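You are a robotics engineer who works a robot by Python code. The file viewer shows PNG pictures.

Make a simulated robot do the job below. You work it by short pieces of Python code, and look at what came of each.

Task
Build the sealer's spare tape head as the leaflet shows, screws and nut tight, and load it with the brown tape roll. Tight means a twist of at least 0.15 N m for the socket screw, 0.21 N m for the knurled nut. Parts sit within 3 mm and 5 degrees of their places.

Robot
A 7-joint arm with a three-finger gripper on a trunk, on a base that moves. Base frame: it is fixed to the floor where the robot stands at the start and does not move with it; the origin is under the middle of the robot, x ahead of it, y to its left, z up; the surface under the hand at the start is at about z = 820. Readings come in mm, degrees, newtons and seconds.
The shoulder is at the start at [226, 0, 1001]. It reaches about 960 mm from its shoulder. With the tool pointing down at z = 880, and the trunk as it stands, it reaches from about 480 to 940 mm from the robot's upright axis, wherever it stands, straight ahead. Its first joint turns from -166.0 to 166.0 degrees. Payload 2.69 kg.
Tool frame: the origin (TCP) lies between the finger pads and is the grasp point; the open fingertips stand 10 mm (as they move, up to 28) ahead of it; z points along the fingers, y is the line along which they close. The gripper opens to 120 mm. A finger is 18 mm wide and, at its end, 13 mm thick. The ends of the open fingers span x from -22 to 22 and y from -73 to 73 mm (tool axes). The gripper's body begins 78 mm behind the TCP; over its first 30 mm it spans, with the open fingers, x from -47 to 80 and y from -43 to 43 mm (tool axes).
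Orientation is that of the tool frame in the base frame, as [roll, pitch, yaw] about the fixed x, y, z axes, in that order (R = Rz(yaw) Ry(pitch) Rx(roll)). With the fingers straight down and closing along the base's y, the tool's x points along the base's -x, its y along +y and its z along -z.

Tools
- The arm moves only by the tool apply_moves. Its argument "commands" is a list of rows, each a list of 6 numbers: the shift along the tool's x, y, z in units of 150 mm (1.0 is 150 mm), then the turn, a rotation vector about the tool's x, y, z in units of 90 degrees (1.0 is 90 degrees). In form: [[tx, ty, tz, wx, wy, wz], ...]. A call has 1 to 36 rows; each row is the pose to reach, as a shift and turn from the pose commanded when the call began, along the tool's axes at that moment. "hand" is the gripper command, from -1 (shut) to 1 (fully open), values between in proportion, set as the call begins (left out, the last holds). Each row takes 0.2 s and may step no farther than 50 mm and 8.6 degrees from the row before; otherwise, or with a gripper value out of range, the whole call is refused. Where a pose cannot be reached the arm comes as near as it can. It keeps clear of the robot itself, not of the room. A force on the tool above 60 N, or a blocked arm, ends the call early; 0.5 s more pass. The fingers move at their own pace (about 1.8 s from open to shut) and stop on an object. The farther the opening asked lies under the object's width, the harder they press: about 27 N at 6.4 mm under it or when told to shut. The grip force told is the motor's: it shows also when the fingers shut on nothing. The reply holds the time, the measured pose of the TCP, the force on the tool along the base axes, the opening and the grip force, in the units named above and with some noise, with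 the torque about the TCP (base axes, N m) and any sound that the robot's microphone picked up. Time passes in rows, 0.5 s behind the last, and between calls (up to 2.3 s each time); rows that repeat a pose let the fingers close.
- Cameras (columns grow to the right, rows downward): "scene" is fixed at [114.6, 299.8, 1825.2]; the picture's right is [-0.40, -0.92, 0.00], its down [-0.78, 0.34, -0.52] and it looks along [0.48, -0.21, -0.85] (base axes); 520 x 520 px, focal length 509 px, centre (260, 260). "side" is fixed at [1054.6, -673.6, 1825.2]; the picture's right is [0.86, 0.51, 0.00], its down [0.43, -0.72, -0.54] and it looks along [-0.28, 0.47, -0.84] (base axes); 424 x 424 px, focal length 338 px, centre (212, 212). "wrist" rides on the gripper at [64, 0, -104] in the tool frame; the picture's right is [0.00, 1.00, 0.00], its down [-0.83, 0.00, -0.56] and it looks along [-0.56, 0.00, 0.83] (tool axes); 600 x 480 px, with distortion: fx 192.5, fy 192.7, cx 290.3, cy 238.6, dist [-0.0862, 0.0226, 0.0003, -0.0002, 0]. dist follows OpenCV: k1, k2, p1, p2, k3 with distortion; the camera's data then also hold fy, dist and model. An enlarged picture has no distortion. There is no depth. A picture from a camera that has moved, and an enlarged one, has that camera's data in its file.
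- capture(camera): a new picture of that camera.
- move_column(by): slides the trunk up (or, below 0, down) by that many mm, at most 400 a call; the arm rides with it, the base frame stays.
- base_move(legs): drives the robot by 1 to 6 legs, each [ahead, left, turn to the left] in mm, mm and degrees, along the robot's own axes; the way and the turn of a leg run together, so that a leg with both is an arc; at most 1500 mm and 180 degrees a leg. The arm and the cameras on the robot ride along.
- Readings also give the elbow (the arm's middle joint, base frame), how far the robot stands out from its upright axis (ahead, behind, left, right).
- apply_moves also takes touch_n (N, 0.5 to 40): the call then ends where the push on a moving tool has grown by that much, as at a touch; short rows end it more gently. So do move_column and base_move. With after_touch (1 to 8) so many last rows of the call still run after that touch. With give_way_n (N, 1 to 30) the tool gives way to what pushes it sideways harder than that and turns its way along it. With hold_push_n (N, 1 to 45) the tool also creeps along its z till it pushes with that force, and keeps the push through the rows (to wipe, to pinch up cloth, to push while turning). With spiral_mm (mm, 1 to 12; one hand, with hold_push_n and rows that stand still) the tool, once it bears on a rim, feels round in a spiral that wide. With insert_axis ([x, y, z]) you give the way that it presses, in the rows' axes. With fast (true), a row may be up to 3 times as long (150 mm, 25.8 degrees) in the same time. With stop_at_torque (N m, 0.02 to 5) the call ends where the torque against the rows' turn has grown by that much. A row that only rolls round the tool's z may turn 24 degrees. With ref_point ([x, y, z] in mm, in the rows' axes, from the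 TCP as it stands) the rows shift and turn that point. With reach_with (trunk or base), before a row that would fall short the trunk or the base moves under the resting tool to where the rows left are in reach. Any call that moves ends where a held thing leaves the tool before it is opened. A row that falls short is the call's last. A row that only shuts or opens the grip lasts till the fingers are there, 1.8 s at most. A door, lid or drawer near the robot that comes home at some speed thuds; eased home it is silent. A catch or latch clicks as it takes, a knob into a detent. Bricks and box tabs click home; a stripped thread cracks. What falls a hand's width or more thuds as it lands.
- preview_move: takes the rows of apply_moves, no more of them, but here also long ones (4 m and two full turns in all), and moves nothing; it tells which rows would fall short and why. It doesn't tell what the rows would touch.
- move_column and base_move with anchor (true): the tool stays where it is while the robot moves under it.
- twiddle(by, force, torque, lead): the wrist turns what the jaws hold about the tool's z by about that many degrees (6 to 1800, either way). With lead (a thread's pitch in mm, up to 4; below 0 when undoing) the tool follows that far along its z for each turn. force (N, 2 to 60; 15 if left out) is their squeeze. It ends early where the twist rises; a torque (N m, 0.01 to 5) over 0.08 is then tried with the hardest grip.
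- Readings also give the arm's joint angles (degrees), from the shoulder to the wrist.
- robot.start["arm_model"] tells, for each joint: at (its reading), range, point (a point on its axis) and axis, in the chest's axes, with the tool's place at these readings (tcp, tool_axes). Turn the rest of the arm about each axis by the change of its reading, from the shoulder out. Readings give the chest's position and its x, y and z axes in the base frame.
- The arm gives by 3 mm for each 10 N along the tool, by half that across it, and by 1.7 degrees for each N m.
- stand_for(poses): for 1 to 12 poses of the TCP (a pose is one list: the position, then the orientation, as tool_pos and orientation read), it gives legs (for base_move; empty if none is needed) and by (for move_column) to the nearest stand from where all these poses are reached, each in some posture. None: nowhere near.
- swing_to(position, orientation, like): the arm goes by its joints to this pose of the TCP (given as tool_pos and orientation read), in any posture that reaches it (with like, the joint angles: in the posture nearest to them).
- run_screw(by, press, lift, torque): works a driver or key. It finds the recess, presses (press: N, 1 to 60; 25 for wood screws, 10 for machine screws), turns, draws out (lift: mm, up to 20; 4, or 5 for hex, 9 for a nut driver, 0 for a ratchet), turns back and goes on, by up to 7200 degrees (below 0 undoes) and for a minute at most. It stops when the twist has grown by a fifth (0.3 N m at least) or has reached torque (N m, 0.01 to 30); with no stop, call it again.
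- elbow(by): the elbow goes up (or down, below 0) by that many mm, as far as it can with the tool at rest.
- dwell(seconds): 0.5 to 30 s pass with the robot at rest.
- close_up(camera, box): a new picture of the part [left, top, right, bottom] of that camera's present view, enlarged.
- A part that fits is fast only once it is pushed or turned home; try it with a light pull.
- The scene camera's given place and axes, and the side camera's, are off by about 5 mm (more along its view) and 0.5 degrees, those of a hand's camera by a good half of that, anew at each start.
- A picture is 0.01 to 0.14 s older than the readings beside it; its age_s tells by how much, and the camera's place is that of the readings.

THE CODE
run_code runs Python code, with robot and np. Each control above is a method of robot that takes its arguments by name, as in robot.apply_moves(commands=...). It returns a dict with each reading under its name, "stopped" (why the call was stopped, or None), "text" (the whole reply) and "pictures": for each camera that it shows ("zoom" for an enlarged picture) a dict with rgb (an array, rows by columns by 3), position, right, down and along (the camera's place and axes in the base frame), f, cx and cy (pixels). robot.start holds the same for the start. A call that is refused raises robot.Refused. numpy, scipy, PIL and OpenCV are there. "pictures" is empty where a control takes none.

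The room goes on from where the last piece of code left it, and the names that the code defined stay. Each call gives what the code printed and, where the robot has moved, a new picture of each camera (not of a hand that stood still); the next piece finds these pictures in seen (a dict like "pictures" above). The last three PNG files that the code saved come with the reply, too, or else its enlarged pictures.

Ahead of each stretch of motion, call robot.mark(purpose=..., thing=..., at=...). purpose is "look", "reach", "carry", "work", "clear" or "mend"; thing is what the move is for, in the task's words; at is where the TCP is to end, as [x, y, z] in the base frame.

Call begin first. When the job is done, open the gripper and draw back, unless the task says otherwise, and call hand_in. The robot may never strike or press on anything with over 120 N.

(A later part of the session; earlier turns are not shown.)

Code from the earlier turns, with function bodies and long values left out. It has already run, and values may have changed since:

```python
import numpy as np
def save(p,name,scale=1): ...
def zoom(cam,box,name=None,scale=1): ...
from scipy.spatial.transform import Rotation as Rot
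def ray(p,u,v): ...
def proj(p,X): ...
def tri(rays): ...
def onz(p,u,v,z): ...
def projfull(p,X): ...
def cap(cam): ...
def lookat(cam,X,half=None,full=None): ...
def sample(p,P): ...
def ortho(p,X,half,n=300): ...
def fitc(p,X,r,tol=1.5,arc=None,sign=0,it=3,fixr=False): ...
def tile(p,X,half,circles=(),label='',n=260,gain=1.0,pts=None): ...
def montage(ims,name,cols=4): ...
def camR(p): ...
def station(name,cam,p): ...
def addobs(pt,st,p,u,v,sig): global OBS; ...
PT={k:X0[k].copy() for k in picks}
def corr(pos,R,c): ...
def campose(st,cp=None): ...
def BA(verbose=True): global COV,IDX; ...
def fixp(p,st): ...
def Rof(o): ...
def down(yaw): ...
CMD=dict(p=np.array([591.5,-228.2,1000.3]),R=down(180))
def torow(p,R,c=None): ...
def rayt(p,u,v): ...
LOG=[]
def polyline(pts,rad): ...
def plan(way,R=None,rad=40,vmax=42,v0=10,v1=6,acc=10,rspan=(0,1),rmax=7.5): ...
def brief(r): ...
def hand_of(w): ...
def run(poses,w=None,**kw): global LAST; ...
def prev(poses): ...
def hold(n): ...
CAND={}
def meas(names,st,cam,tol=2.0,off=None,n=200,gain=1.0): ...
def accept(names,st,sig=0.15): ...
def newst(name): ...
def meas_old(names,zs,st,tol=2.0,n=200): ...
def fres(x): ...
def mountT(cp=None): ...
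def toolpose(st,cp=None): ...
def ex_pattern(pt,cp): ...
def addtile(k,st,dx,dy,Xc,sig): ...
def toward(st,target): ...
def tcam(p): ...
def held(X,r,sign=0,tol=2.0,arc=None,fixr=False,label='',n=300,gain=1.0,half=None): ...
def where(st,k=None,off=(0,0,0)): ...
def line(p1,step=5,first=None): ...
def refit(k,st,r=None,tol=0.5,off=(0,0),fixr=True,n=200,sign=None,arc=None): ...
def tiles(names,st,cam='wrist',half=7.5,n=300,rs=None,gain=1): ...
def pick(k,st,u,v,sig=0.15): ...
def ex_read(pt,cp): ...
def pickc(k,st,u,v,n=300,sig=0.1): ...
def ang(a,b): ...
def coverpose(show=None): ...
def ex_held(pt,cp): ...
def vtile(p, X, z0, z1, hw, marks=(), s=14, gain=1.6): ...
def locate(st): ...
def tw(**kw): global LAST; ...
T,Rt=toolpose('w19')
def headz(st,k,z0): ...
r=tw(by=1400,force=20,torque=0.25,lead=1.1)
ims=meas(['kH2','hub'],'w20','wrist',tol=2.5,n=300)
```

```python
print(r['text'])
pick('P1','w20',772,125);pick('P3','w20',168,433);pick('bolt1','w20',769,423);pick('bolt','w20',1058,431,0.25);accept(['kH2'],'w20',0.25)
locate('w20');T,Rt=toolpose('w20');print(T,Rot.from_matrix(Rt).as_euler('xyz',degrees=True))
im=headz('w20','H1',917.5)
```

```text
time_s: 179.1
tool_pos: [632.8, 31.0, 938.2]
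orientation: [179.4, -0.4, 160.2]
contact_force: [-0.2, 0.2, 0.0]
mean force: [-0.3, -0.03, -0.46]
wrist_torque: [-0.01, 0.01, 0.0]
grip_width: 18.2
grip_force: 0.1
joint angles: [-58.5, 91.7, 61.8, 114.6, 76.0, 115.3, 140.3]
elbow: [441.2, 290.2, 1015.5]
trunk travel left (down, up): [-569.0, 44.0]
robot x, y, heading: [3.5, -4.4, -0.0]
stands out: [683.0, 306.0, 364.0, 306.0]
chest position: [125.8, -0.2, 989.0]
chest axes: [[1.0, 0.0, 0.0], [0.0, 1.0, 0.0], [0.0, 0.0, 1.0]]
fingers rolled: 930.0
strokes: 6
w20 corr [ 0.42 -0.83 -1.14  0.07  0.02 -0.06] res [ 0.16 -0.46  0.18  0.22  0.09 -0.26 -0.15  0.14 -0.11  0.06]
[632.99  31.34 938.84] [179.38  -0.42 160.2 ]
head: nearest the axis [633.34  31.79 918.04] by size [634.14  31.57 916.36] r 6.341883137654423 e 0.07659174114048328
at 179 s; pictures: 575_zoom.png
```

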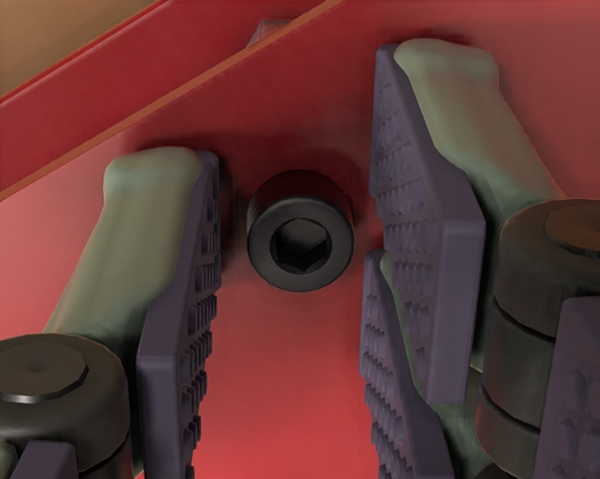

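```python
r=tw(by=720,force=20,torque=0.25,lead=1.25)
newst('w21');ims=meas(['kH2','hub'],'w21','wrist',tol=2.5,n=300);montage(ims+tiles(['P1','P2','P3','SP','bolt1','bolt'],'w21'),'a.png',4)
zoom('wrist',[245,150,345,230],'b.png',2)
```

```text
t 216.3 pos [633.5, 30.8, 940.1] ori [-179.3, 0.5, -97.1] F [0.2, 0.2, -0.8] T [0.0, -0.04, 0.0] w 17.1 gf 0.2 
   q [-64.0, 102.9, 68.7, 115.0, 69.7, 103.0, 41.5] elb [407.2, 297.5, 1082.8] chest [125.8, -0.2, 989.0] stopped the twist at the wrist rose to the torque asked for
   > mean force: [-0.02, -0.19, -0.02]
   > fingers rolled: 269.0
   > strokes: 5
   > stopped: the twist at the wrist rose to the torque asked for
w21 cam in tool [  65.47   -0.76 -103.37] [ 0.07  0.1  -0.16]
at 216 s; pictures: scene, wrist, side, a.png, b.png
```

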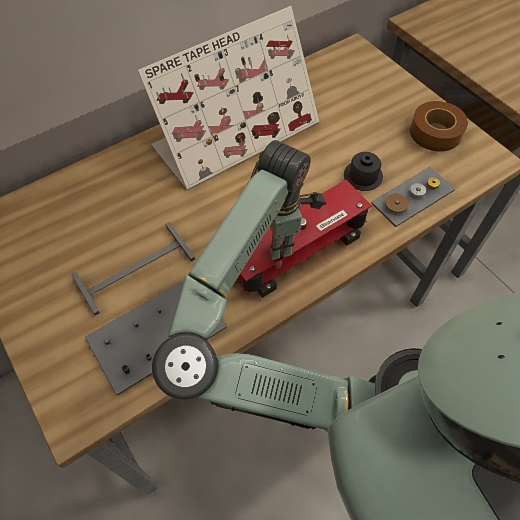

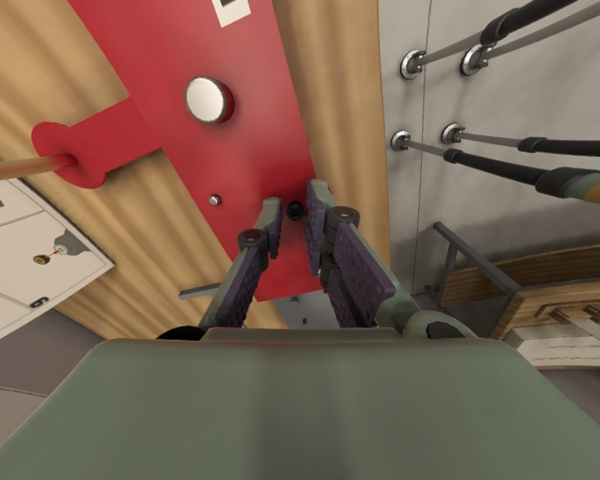

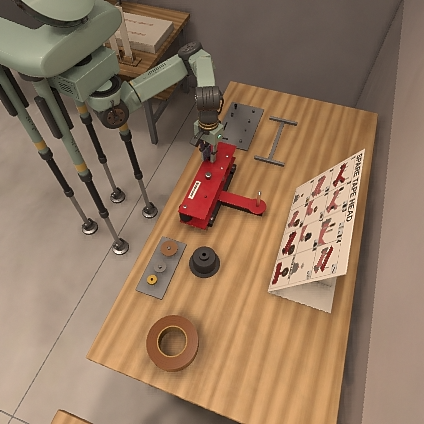

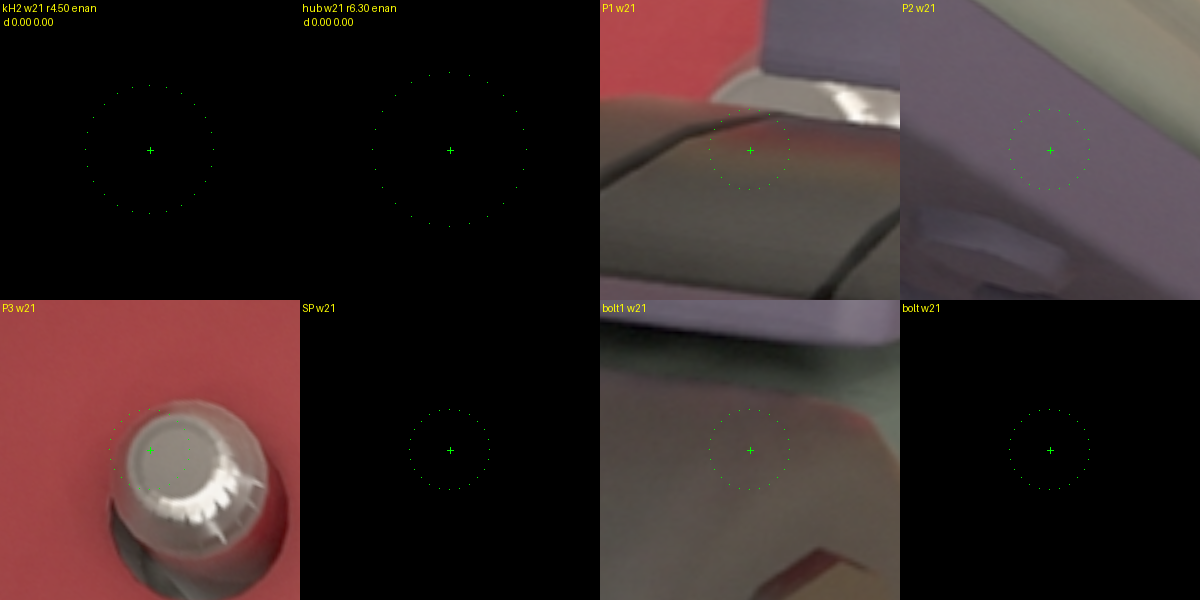

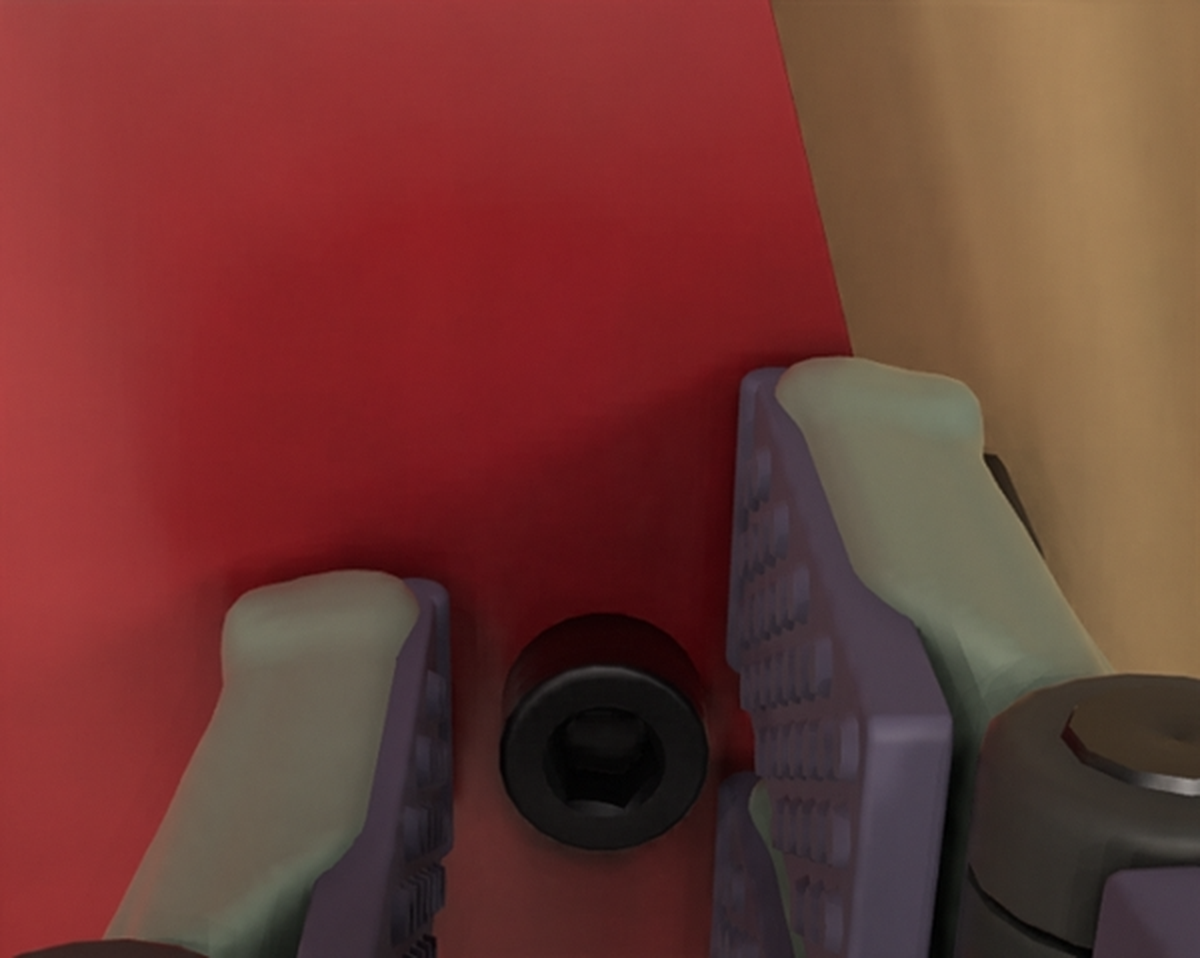

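```python
pick('P3','w21',176,459);locate('w21');T,Rt=toolpose('w21');print(T,Rot.from_matrix(Rt).as_euler('xyz',degrees=True))
im=headz('w21','H1',917.1)
CMD['p']=T.copy();CMD['R']=Rt.copy()
c=CMD['p'].copy();P=PT['S1']
ps=plan([[c[0],c[1],972],[P[0]+5,P[1]-20,965],[P[0]+0.3,P[1],896]],down(250),rad=[22,60],rspan=(0.1,0.85))
prev(ps)
robot.mark(purpose='reach',thing='second socket screw',at=[P[0],P[1],869.2])
r=run(ps,w=31)
newst('w22')
montage(meas(['S1'],'w22','wrist',tol=3,n=300,gain=1.5),'a.png',1)
save(lookat('scene',[633,32,915]),'b.png',2)
```

```text
w21 corr [-0.12  0.99  0.22 -0.04  0.03 -0.05] res [-0.04  0.46]
[633.25  30.43 940.19] [-179.28    0.56  -97.12]
head: nearest the axis [633.17  31.86 916.79] by size [633.17  31.87 916.76] r 6.382639721175041 e 0.04138667148170683
15 rows; every row is in reach
t 219.7 pos [545.2, 407.6, 895.3] ori [-180.0, -0.1, -110.2] F [0.4, 0.4, -0.1] T [0.01, 0.01, -0.01] w 31.1 gf 0.1 
   q [-100.8, 101.8, 79.7, 95.0, 77.1, 99.0, 113.9] elb [193.4, 350.2, 1065.1] chest [126.6, 0.1, 986.9] stopped None
   > joints allow a turn about the tool's z of: [60.0, -130.0]
   meas-cmd [ 1.67  0.73 -0.7 ] rot [-0.09  0.03 -0.2 ]
w22 cam in tool [  63.81   -0.82 -103.29] [-0.05  0.1  -0.21]
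at 220 s; pictures: scene, wrist, side, a.png, b.png
```

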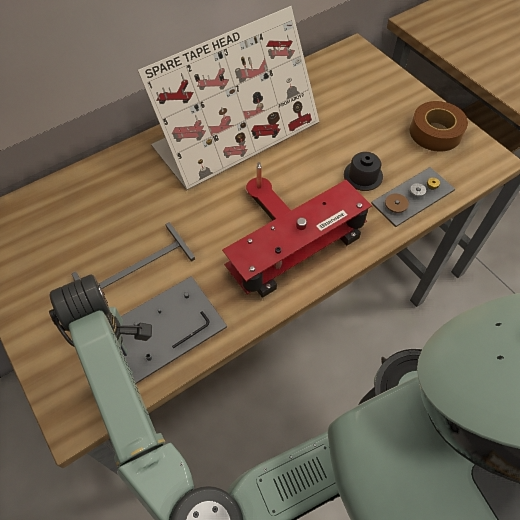

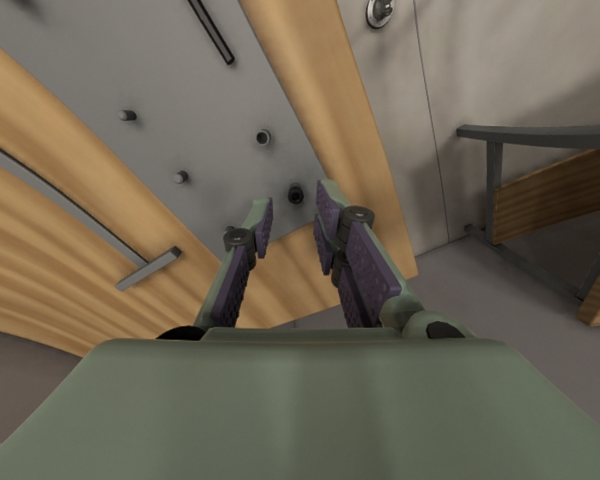

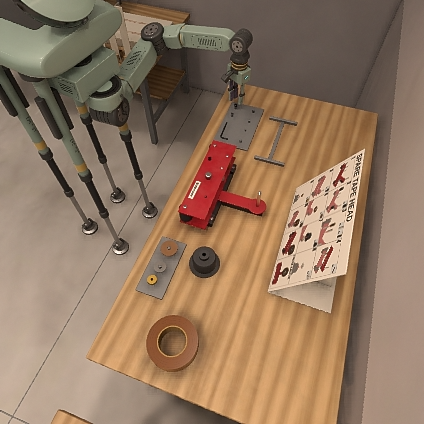

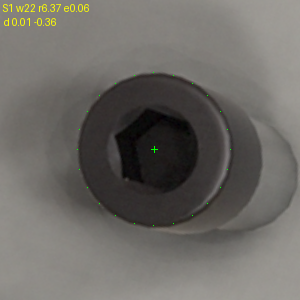

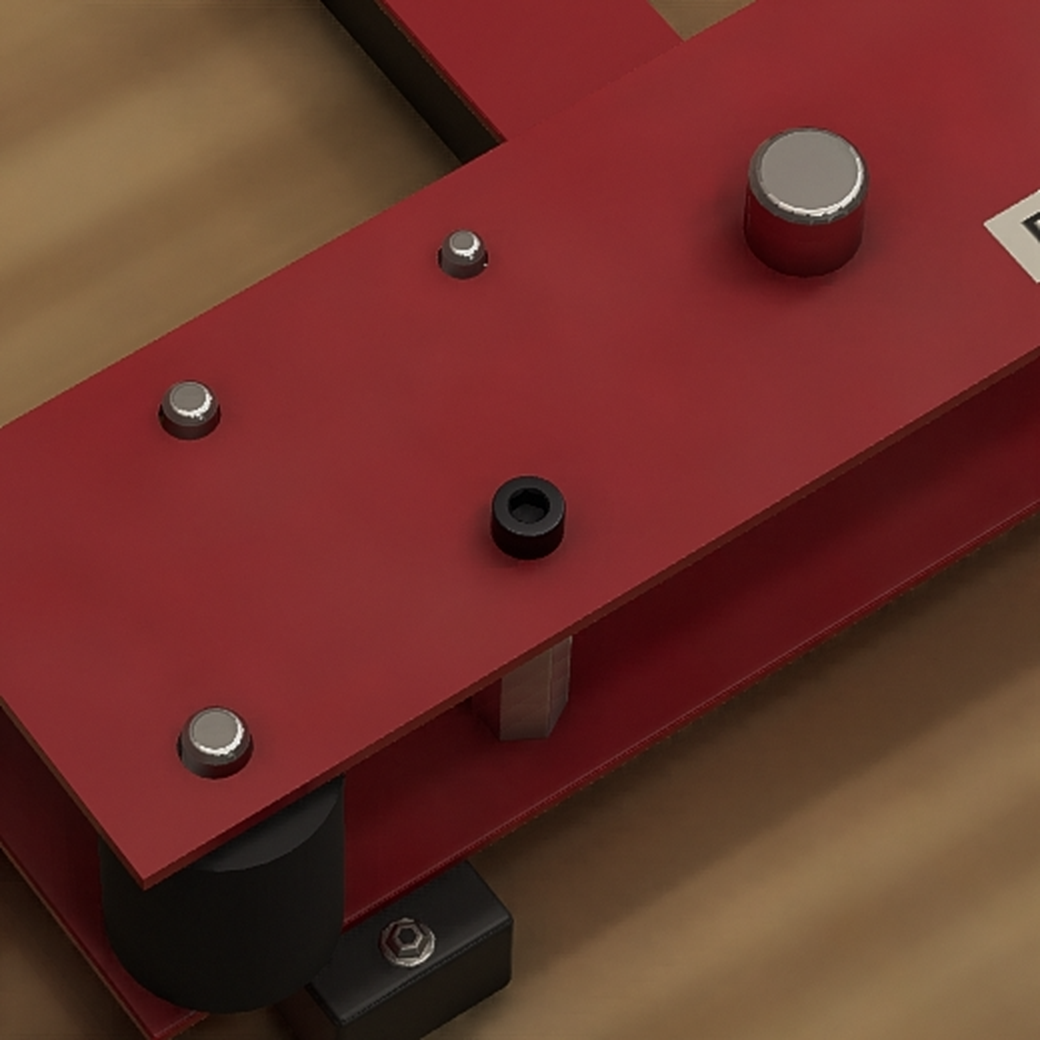

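```python
montage(meas(['kH2'],'scene','scene',tol=1.2,n=300)+meas(['kH2'],'side','side',tol=1.2,n=300),'a.png',2)
accept(['S1'],'w22',0.15);locate('w22');d=where('w22','S1')
off=CMD['R']@np.array([0,0.4,0])
g=toward('w22',[PT['S1'][0]-off[0],PT['S1'][1]-off[1],868.8]);print(g-CMD['p'])
r=run(plan([[g[0],g[1],g[2]+14],g],rad=10))
r=run(hold(1),w=0)
a=held([0,0.5,20],6.4,0,label='head',tol=1.2,gain=2)
zoom('wrist',[245,170,345,250],'b.png',2)
```

```text
w22 corr [ 0.03  0.4  -0.    0.05  0.03 -0.  ] res [0.05 0.27]
tool [545.16 408.38 895.22] -cmd [ 1.62  1.51 -0.78] rot [-0.01 -0.01 -0.22]
S1 [543.23 406.87 849.2 ] minus held point [ -1.92  -1.51 -46.02]
[ -1.55  -1.65 -26.42]
t 220.7 pos [544.1, 405.7, 869.9] ori [-180.0, 0.0, -110.2] F [0.3, 0.3, -0.5] T [-0.03, -0.01, 0.0] w 31.1 gf 0.1 
   q [-101.5, 99.9, 81.5, 97.2, 79.0, 97.0, 113.0] elb [193.0, 356.0, 1054.6] chest [126.6, 0.1, 986.9] stopped None
   > joints allow a turn about the tool's z of: [60.0, -170.0]
   meas-cmd [2.12 0.48 0.32] rot [-0.  -0.  -0.2]
t 221.7 pos [544.0, 405.8, 869.6] ori [-180.0, 0.0, -110.2] F [1.0, 0.0, -0.6] T [0.02, 0.0, 0.01] w 11.3 gf 27.1 
   q [-101.5, 99.9, 81.5, 97.3, 79.0, 97.0, 113.0] elb [193.0, 356.0, 1054.6] chest [126.6, 0.1, 986.9] stopped None
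   > mean force: [-0.1, 0.02, -0.02]
   > joints allow a turn about the tool's z of: [60.0, -170.0]
   meas-cmd [2.02 0.58 0.02] rot [-0.  -0.  -0.2]
head centre on plane [-0.3  0.3 20. ] r 6.329 e 0.077 -> with r 6.4 : [-0.99  0.34 21.37]
at 222 s; pictures: scene, wrist, side, a.png, b.png
```

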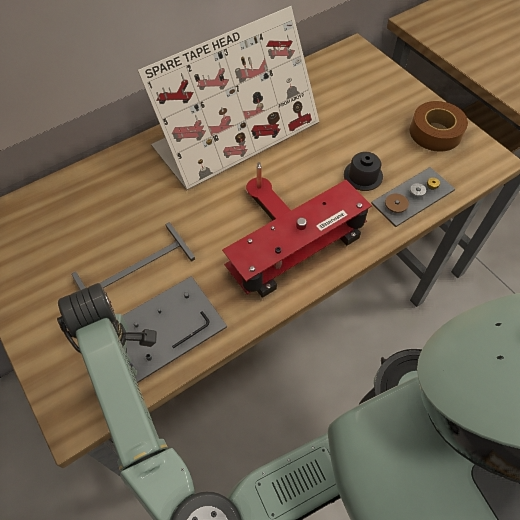

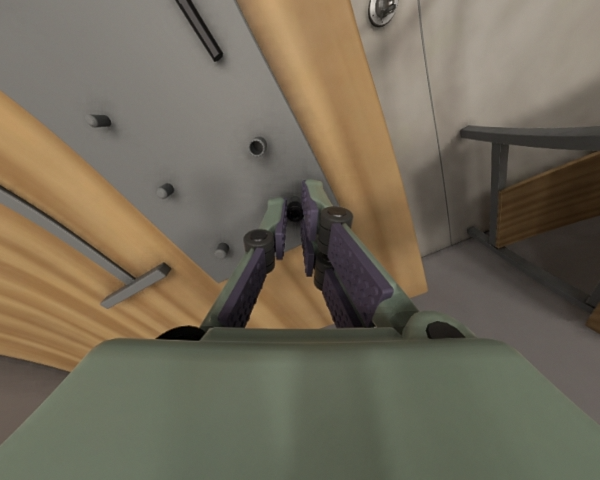

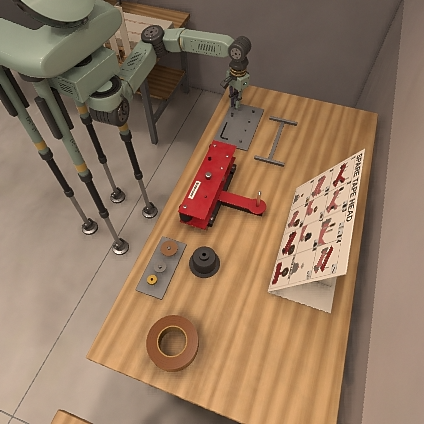

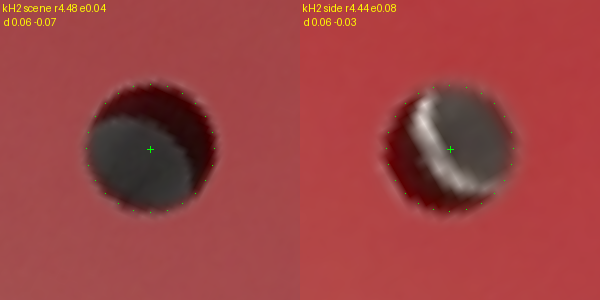

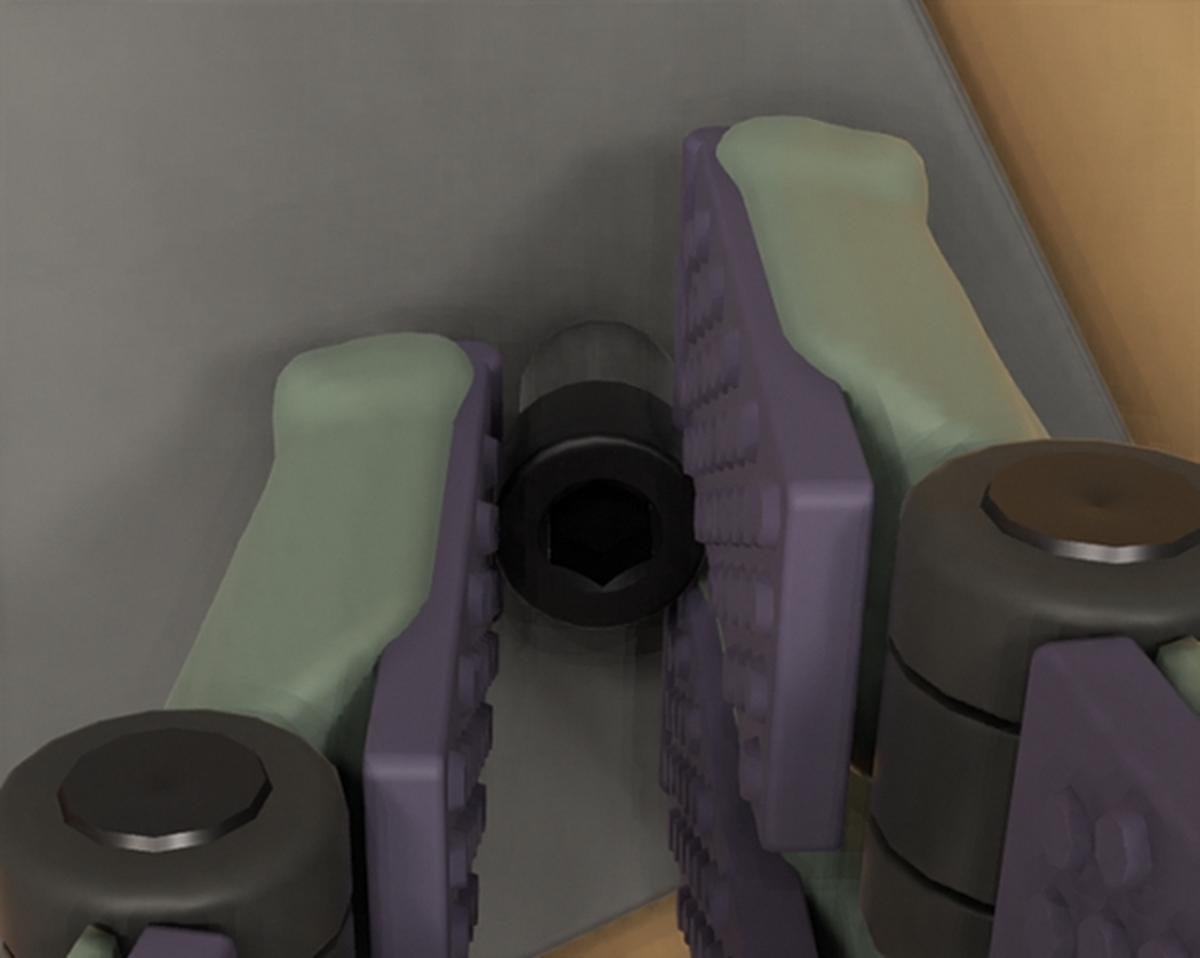

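```python
c=CMD['p'].copy();P=(PT['H2']+PT['kH2'])/2;off=CMD['R']@np.array([-0.5,0.3,0])
ps=plan([[c[0],c[1],985],[P[0],P[1],987],[P[0]-off[0]-0.5,P[1]-off[1],958]],rad=[70,26],v0=6,acc=9)
prev(ps)
robot.mark(purpose='carry',thing='second socket screw',at=[P[0],P[1],942])
r=run(ps)
newst('w23')
ims=meas(['kH2','hub','fw'],'w23','wrist',tol=2,n=300)
montage(ims+tiles(['P1','P2','P3','P4','SP','bolt1','bolt'],'w23'),'a.png',5)
a=held([0,0.5,20.4],6.4,0,label='head',tol=1.2,gain=2)
zoom('wrist',[245,150,345,230],'b.png',2)
```

```text
20 rows; every row is in reach
t 226.1 pos [706.5, -116.9, 955.2] ori [-180.0, 0.0, -110.2] F [-0.9, 0.0, 0.0] T [0.02, 0.02, 0.01] w 11.3 gf 27.1 
   q [-38.6, 112.8, 80.0, 96.1, 66.1, 96.8, 49.2] elb [506.0, 179.8, 1133.0] chest [125.8, -0.1, 988.6] stopped None
   > joints allow a turn about the tool's z of: [120.0, -220.0]
   meas-cmd [ 0.42  0.73 -2.8 ] rot [-0.  -0.  -0.2]
w23 cam in tool [  65.14   -0.2  -103.9 ] [ 0.12  0.18 -0.2 ]
head centre on plane [-0.57  0.29 20.4 ] r 6.371 e 0.04 -> with r 6.4 : [-0.85  0.3  20.96]
at 226 s; pictures: scene, wrist, side, a.png, b.png
```

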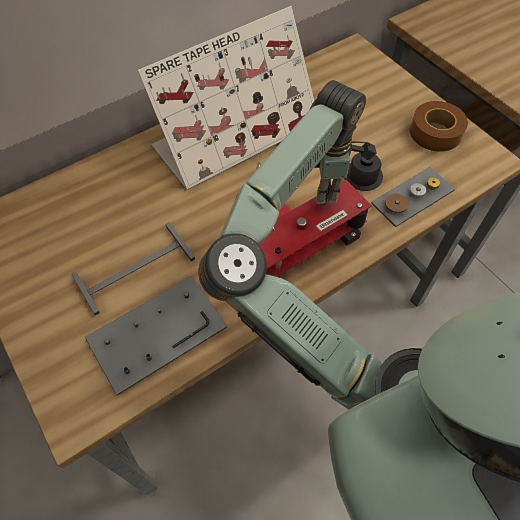

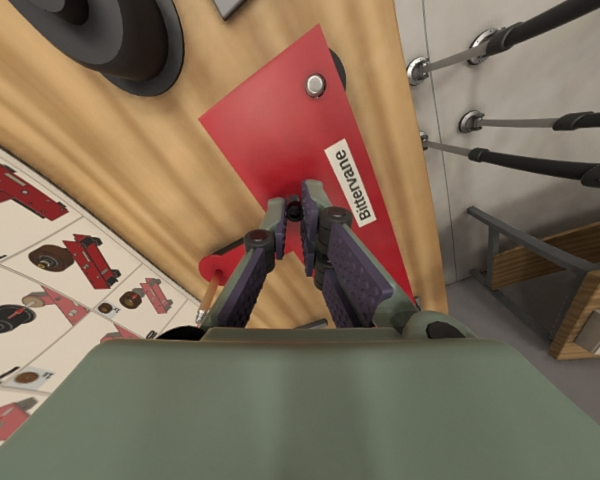

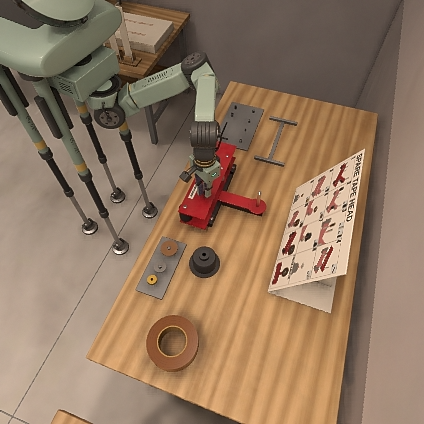

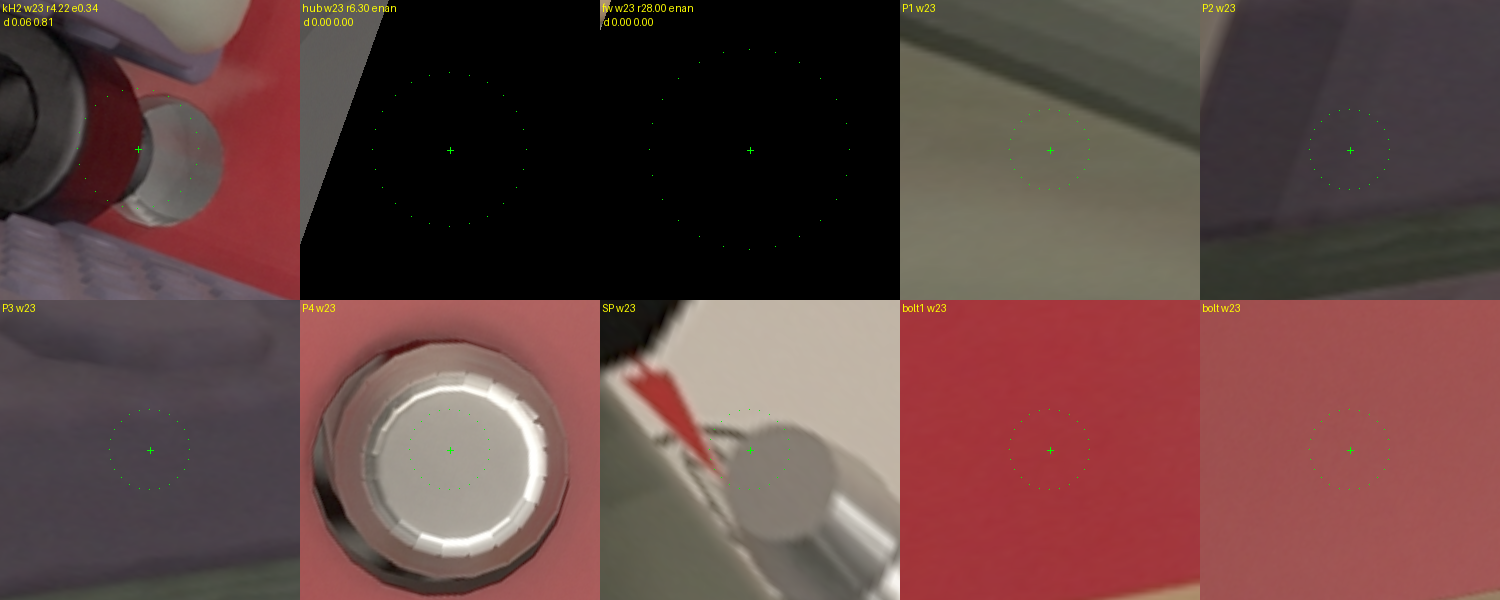

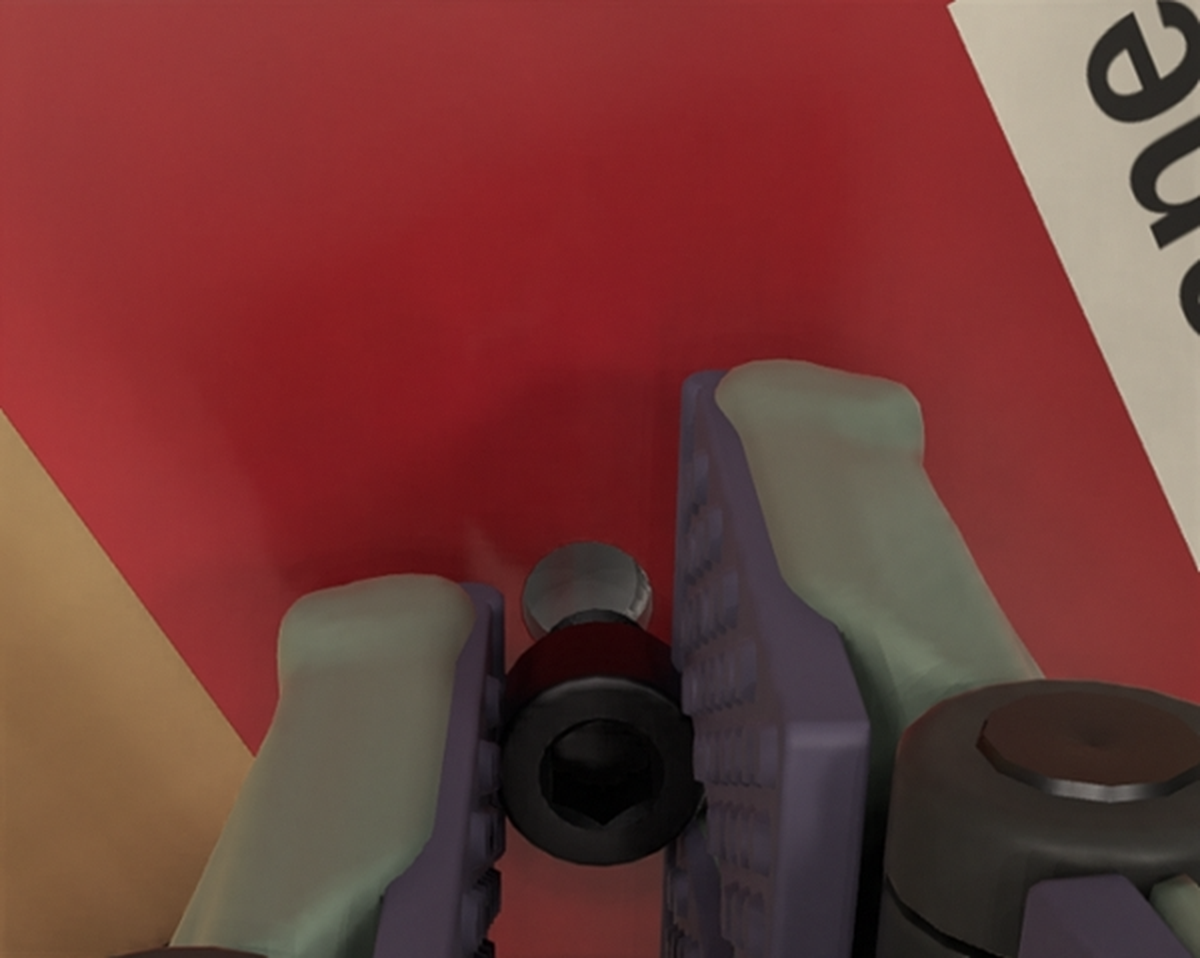

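```python
pick('P4','w23',453,465);pick('SP','w23',780,483,0.2)
p=CAND[('kH2','w23')][0];C,rr,e,Q=fitc(p,PT['kH2']+[-0.7,-0.6,0],4.5,tol=0.8,arc=(165,355),fixr=True);u,v=proj(p,C);addobs('kH2','w23',p,u,v,0.1/150);print(C-PT['kH2'],e)
locate('w23')
d1=where('w23','H2',[-0.6,0.3,38.5]);d2=where('w23','kH2',[-0.6,0.3,38.5]);d=(d1+d2)/2;print(d)
T,Rt=toolpose('w23');zoff=CMD['p'][2]-T[2]
if np.linalg.norm(d[:2])<2.5:
    c=CMD['p']+[d[0],d[1],0]
    r=run(line([c[0],c[1],940.3+zoff],1.5,first=[c[0],c[1],953.5]),touch_n=4)
    CMD['p'][:2]=c[:2]
    a=held([0,0.5,20.4],6.4,0,label='head',tol=1.2,gain=2)
    zoom('wrist',[245,150,345,230],'b.png',2)
    newst('w24');montage(tiles(['P4','SP'],'w24'),'a.png',3)
```

```text
[-0.84 -0.68  0.  ] 0.039526208669073526
w23 corr [-0.51  0.69 -0.22 -0.04 -0.01 -0.07] res [-0.39 -0.66  0.32  0.12 -0.04  0.72]
tool [ 705.83 -117.32  955.97] -cmd [-0.25  0.3  -2.03] rot [ 0.01 -0.01 -0.15]
H2 [ 706.84 -117.3   905.16] minus held point [  1.08  -0.65 -12.31]
tool [ 705.83 -117.32  955.97] -cmd [-0.25  0.3  -2.03] rot [ 0.01 -0.01 -0.15]
kH2 [ 706.1  -116.81  909.08] minus held point [ 0.33 -0.16 -8.39]
[  0.71  -0.4  -10.35]
t 228.8 pos [707.8, -117.1, 941.4] ori [-179.9, 0.0, -110.2] F [0.5, -0.3, -0.3] T [-0.01, 0.0, 0.02] w 11.3 gf 27.2 
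   q [-38.6, 111.9, 80.9, 97.0, 67.1, 95.7, 48.9] elb [506.5, 180.6, 1126.9] chest [125.7, -0.1, 988.6] stopped stopped in row 9: the force on the tool changed by as much as was asked; the commanded pose now lies on the row's line, as far along as the tool got
   > joints allow a turn about the tool's z of: [120.0, -220.0]
   > stopped in row 9: the force on the tool changed by as much as was asked; the commanded pose now lies on the row's line, as far along as the tool got
   meas-cmd [0. 0. 0.] rot [-0.03 -0.09 -0.2 ]
head centre on plane [-0.49  0.27 20.4 ] r 6.347 e 0.04 -> with r 6.4 : [-1.    0.3  21.43]
w24 cam in tool [  66.29    0.15 -104.8 ] [ 0.06  0.19 -0.23]
at 229 s; pictures: scene, wrist, side, b.png, a.png
```

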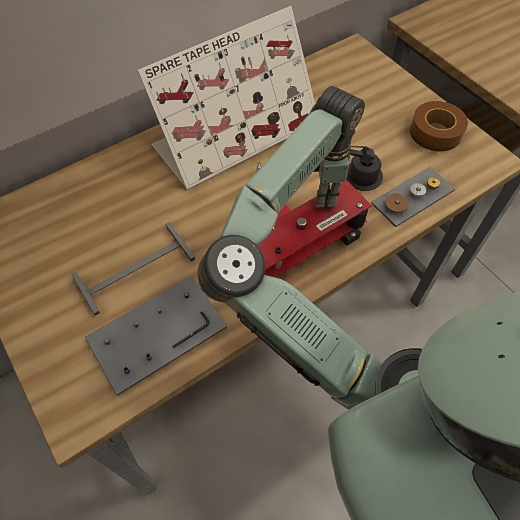

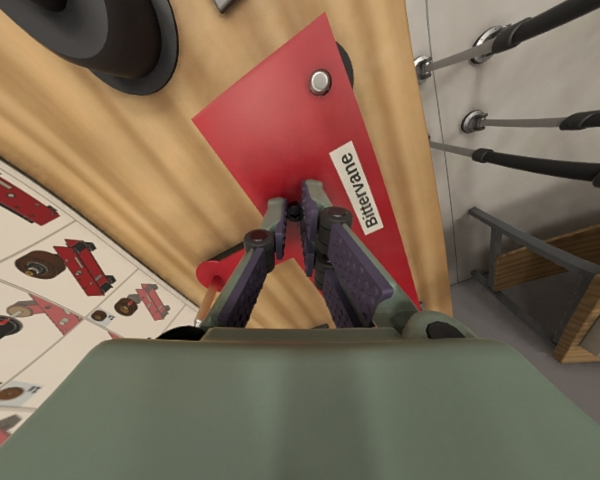

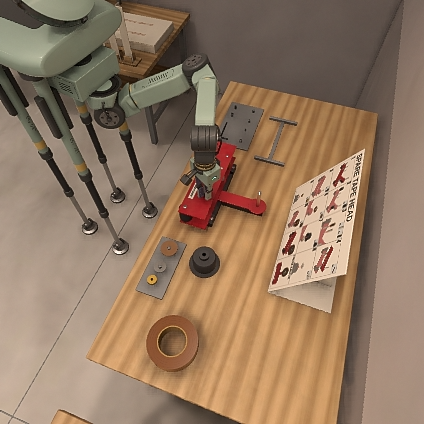

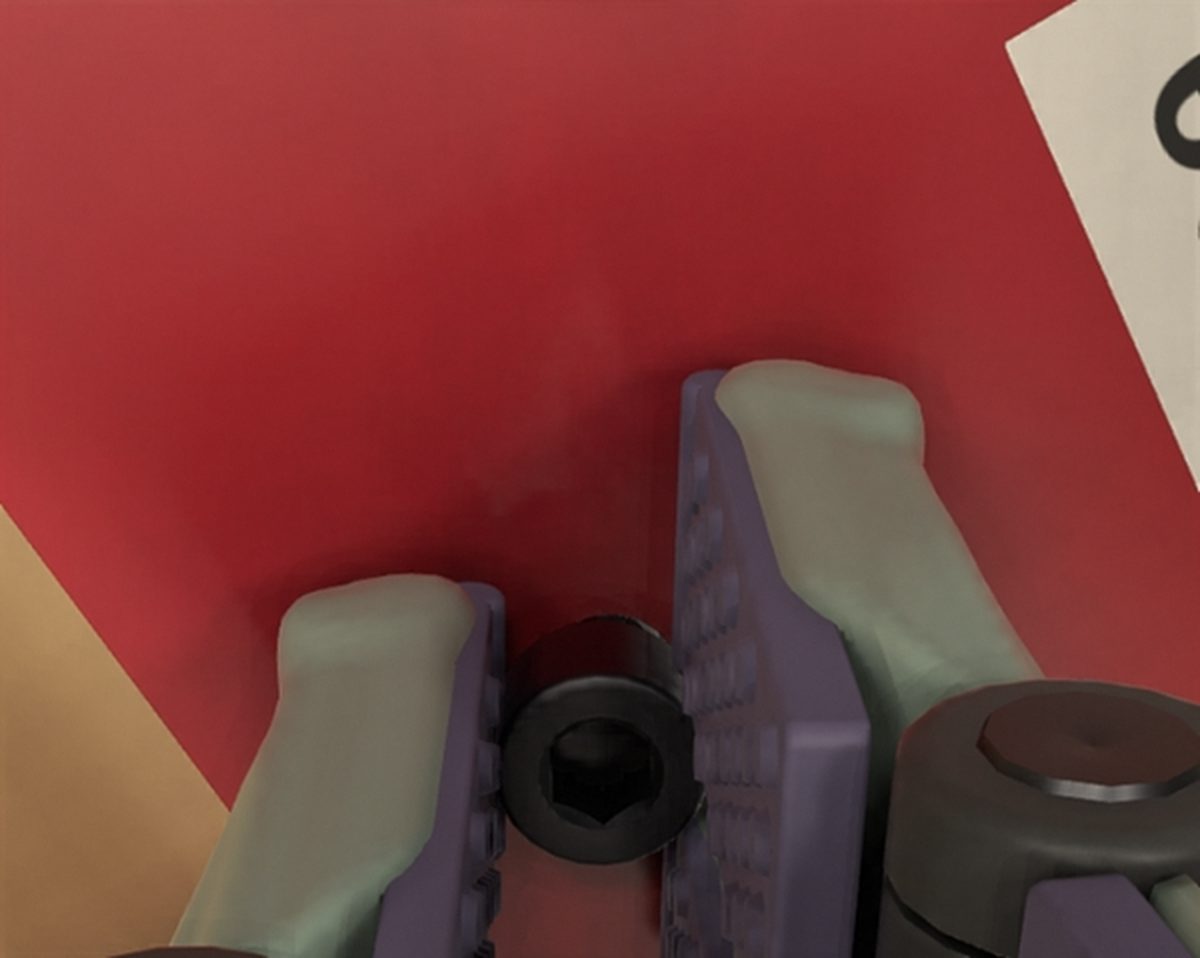

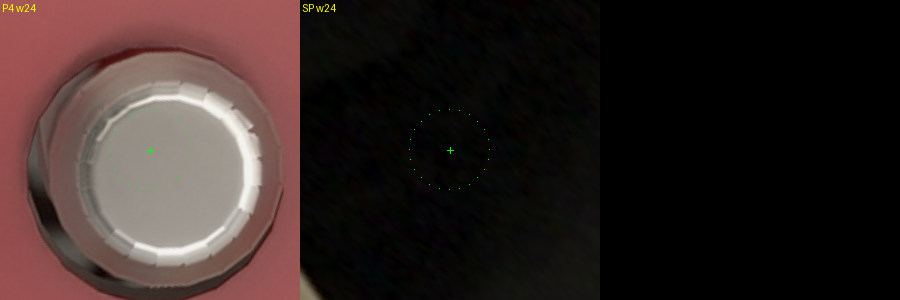

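```python
pick('P4','w24',168,174);locate('w24');where('w24','H2',[-0.6,0.3,38.5])
robot.mark(purpose='work',thing='second socket screw',at=[PT['H2'][0],PT['H2'][1],938])
r=tw(by=1800,force=20,torque=0.25,lead=1.2)
newst('w25');ims=meas(['hub','fw'],'w25','wrist',tol=2.5,n=300);montage(ims+tiles(['P1','P2','P3','P4','SP','bolt1','bolt'],'w25'),'a.png',5)
zoom('wrist',[245,150,345,230],'b.png',2)
```

```text
w24 corr [-0.65  0.71  0.91 -0.03 -0.05 -0.  ] res [-0.24  0.3 ]
tool [ 706.82 -117.87  942.2 ] -cmd [0.04 0.16 0.8 ] rot [ 0.02 -0.13 -0.19]
H2 [ 706.84 -117.3   905.16] minus held point [ 0.   -0.1   1.46]
t 290.6 pos [705.6, -117.3, 938.6] ori [-179.8, 0.1, 148.9] F [-0.4, 0.0, 0.0] T [0.01, -0.05, 0.02] w 17.9 gf 0.0 
   q [-35.9, 99.5, 71.0, 97.7, 77.4, 106.9, 145.8] elb [533.2, 181.2, 1061.2] chest [125.7, -0.1, 988.6] stopped None
   > mean force: [-0.33, 0.07, -0.64]
   > fingers rolled: 1180.0
   > strokes: 8
w25 cam in tool [  63.62    0.86 -102.81] [-0.01  0.08 -0.2 ]
at 291 s; pictures: scene, wrist, side, a.png, b.png
```

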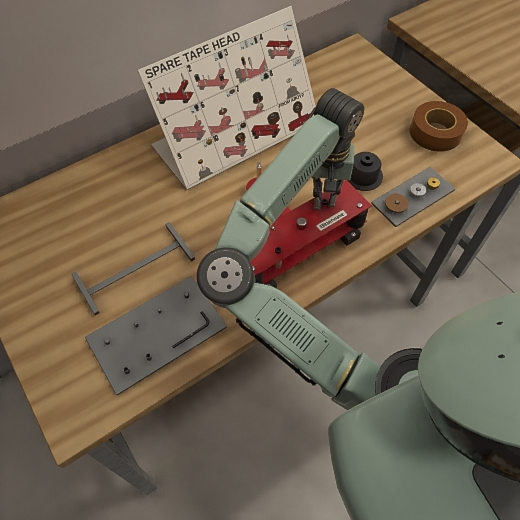

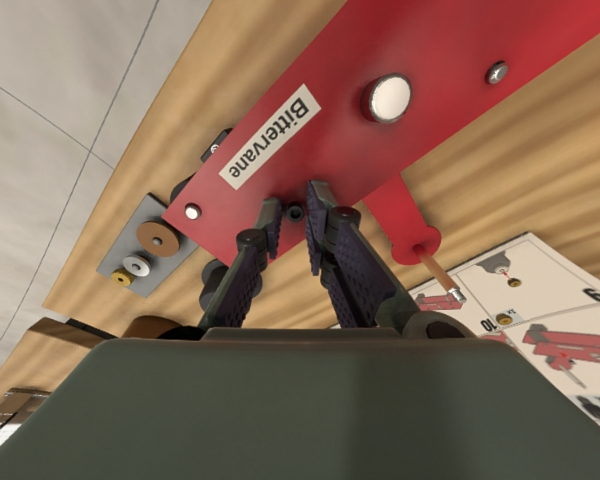

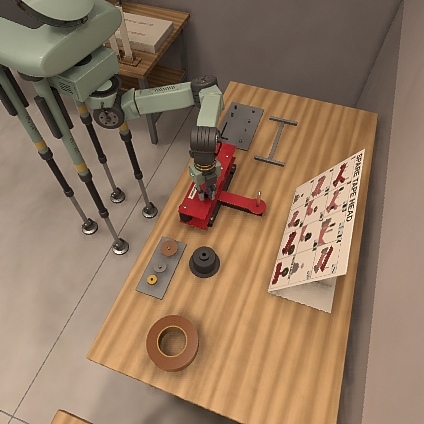

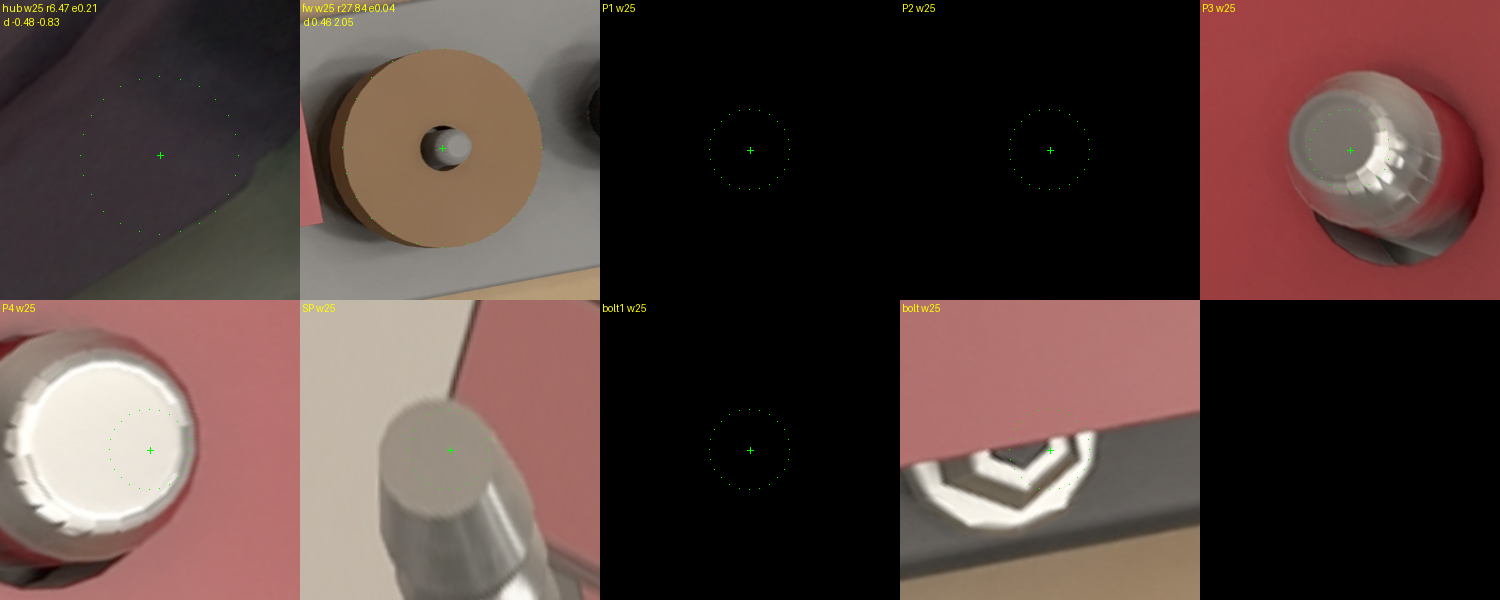

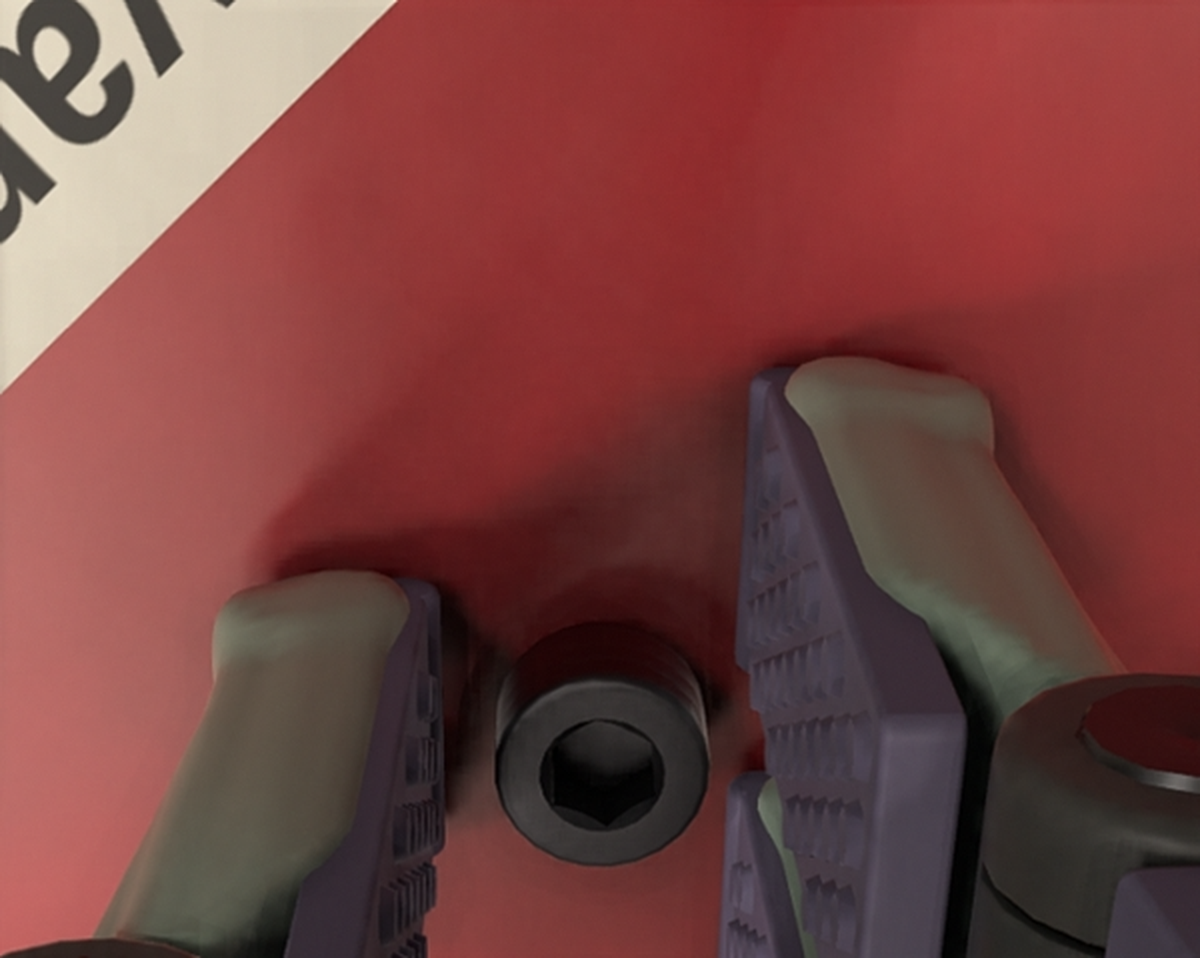

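```python
pick('P3','w25',1334,137);pick('P4','w25',106,441);pick('SP','w25',437,457,0.2);accept(['fw'],'w25',0.2)
locate('w25');T,Rt=toolpose('w25');print(T,Rot.from_matrix(Rt).as_euler('xyz',degrees=True))
im=headz('w25','H2',918.5)
```

```text
w25 corr [-1.45  0.53 -0.53  0.02  0.01 -0.07] res [-0.37 -0.03 -0.93  0.93  0.55 -0.16  0.22 -0.55]
[ 706.41 -117.3   938.53] [-179.71    0.18  148.91]
head: nearest the axis [ 706.84 -117.31  918.85] by size [ 707.34 -117.58  917.72] r 6.359411332644858 e 0.07466726894133524
at 291 s; pictures: 654_zoom.png
```

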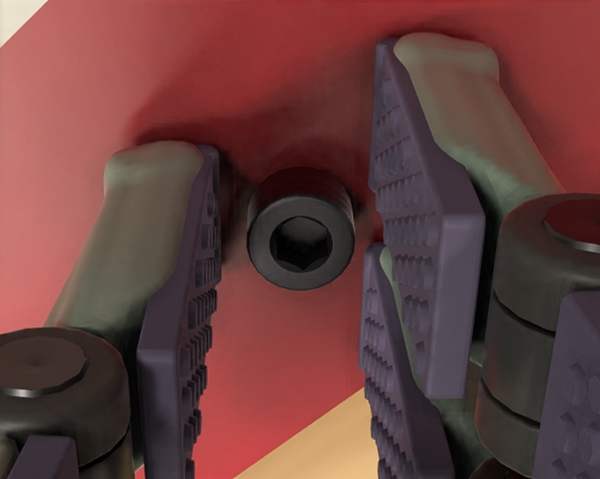

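```python
r=tw(by=1000,force=20,torque=0.25,lead=1.2)
newst('w26');ims=meas(['hub','fw'],'w26','wrist',tol=2.5,n=300);montage(ims+tiles(['P1','P2','P3','P4','SP','bolt1','bolt'],'w26'),'a.png',5)
zoom('wrist',[245,150,345,230],'b.png',1.5)
```

```text
t 341.1 pos [707.1, -117.5, 939.1] ori [179.8, -0.7, -92.0] F [-0.6, 0.2, 0.1] T [0.0, -0.04, 0.0] w 18.5 gf 0.1 
   q [-38.6, 110.3, 80.1, 97.0, 67.9, 96.3, 30.5] elb [508.8, 183.2, 1119.1] chest [125.7, -0.1, 988.5] stopped the twist at the wrist rose to the torque asked for
   > mean force: [0.14, -0.08, -0.08]
   > fingers rolled: 543.0
   > strokes: 6
   > stopped: the twist at the wrist rose to the torque asked for
w26 cam in tool [  64.59   -0.25 -104.12] [ 0.05  0.17 -0.25]
at 341 s; pictures: scene, wrist, side, a.png, b.png
```

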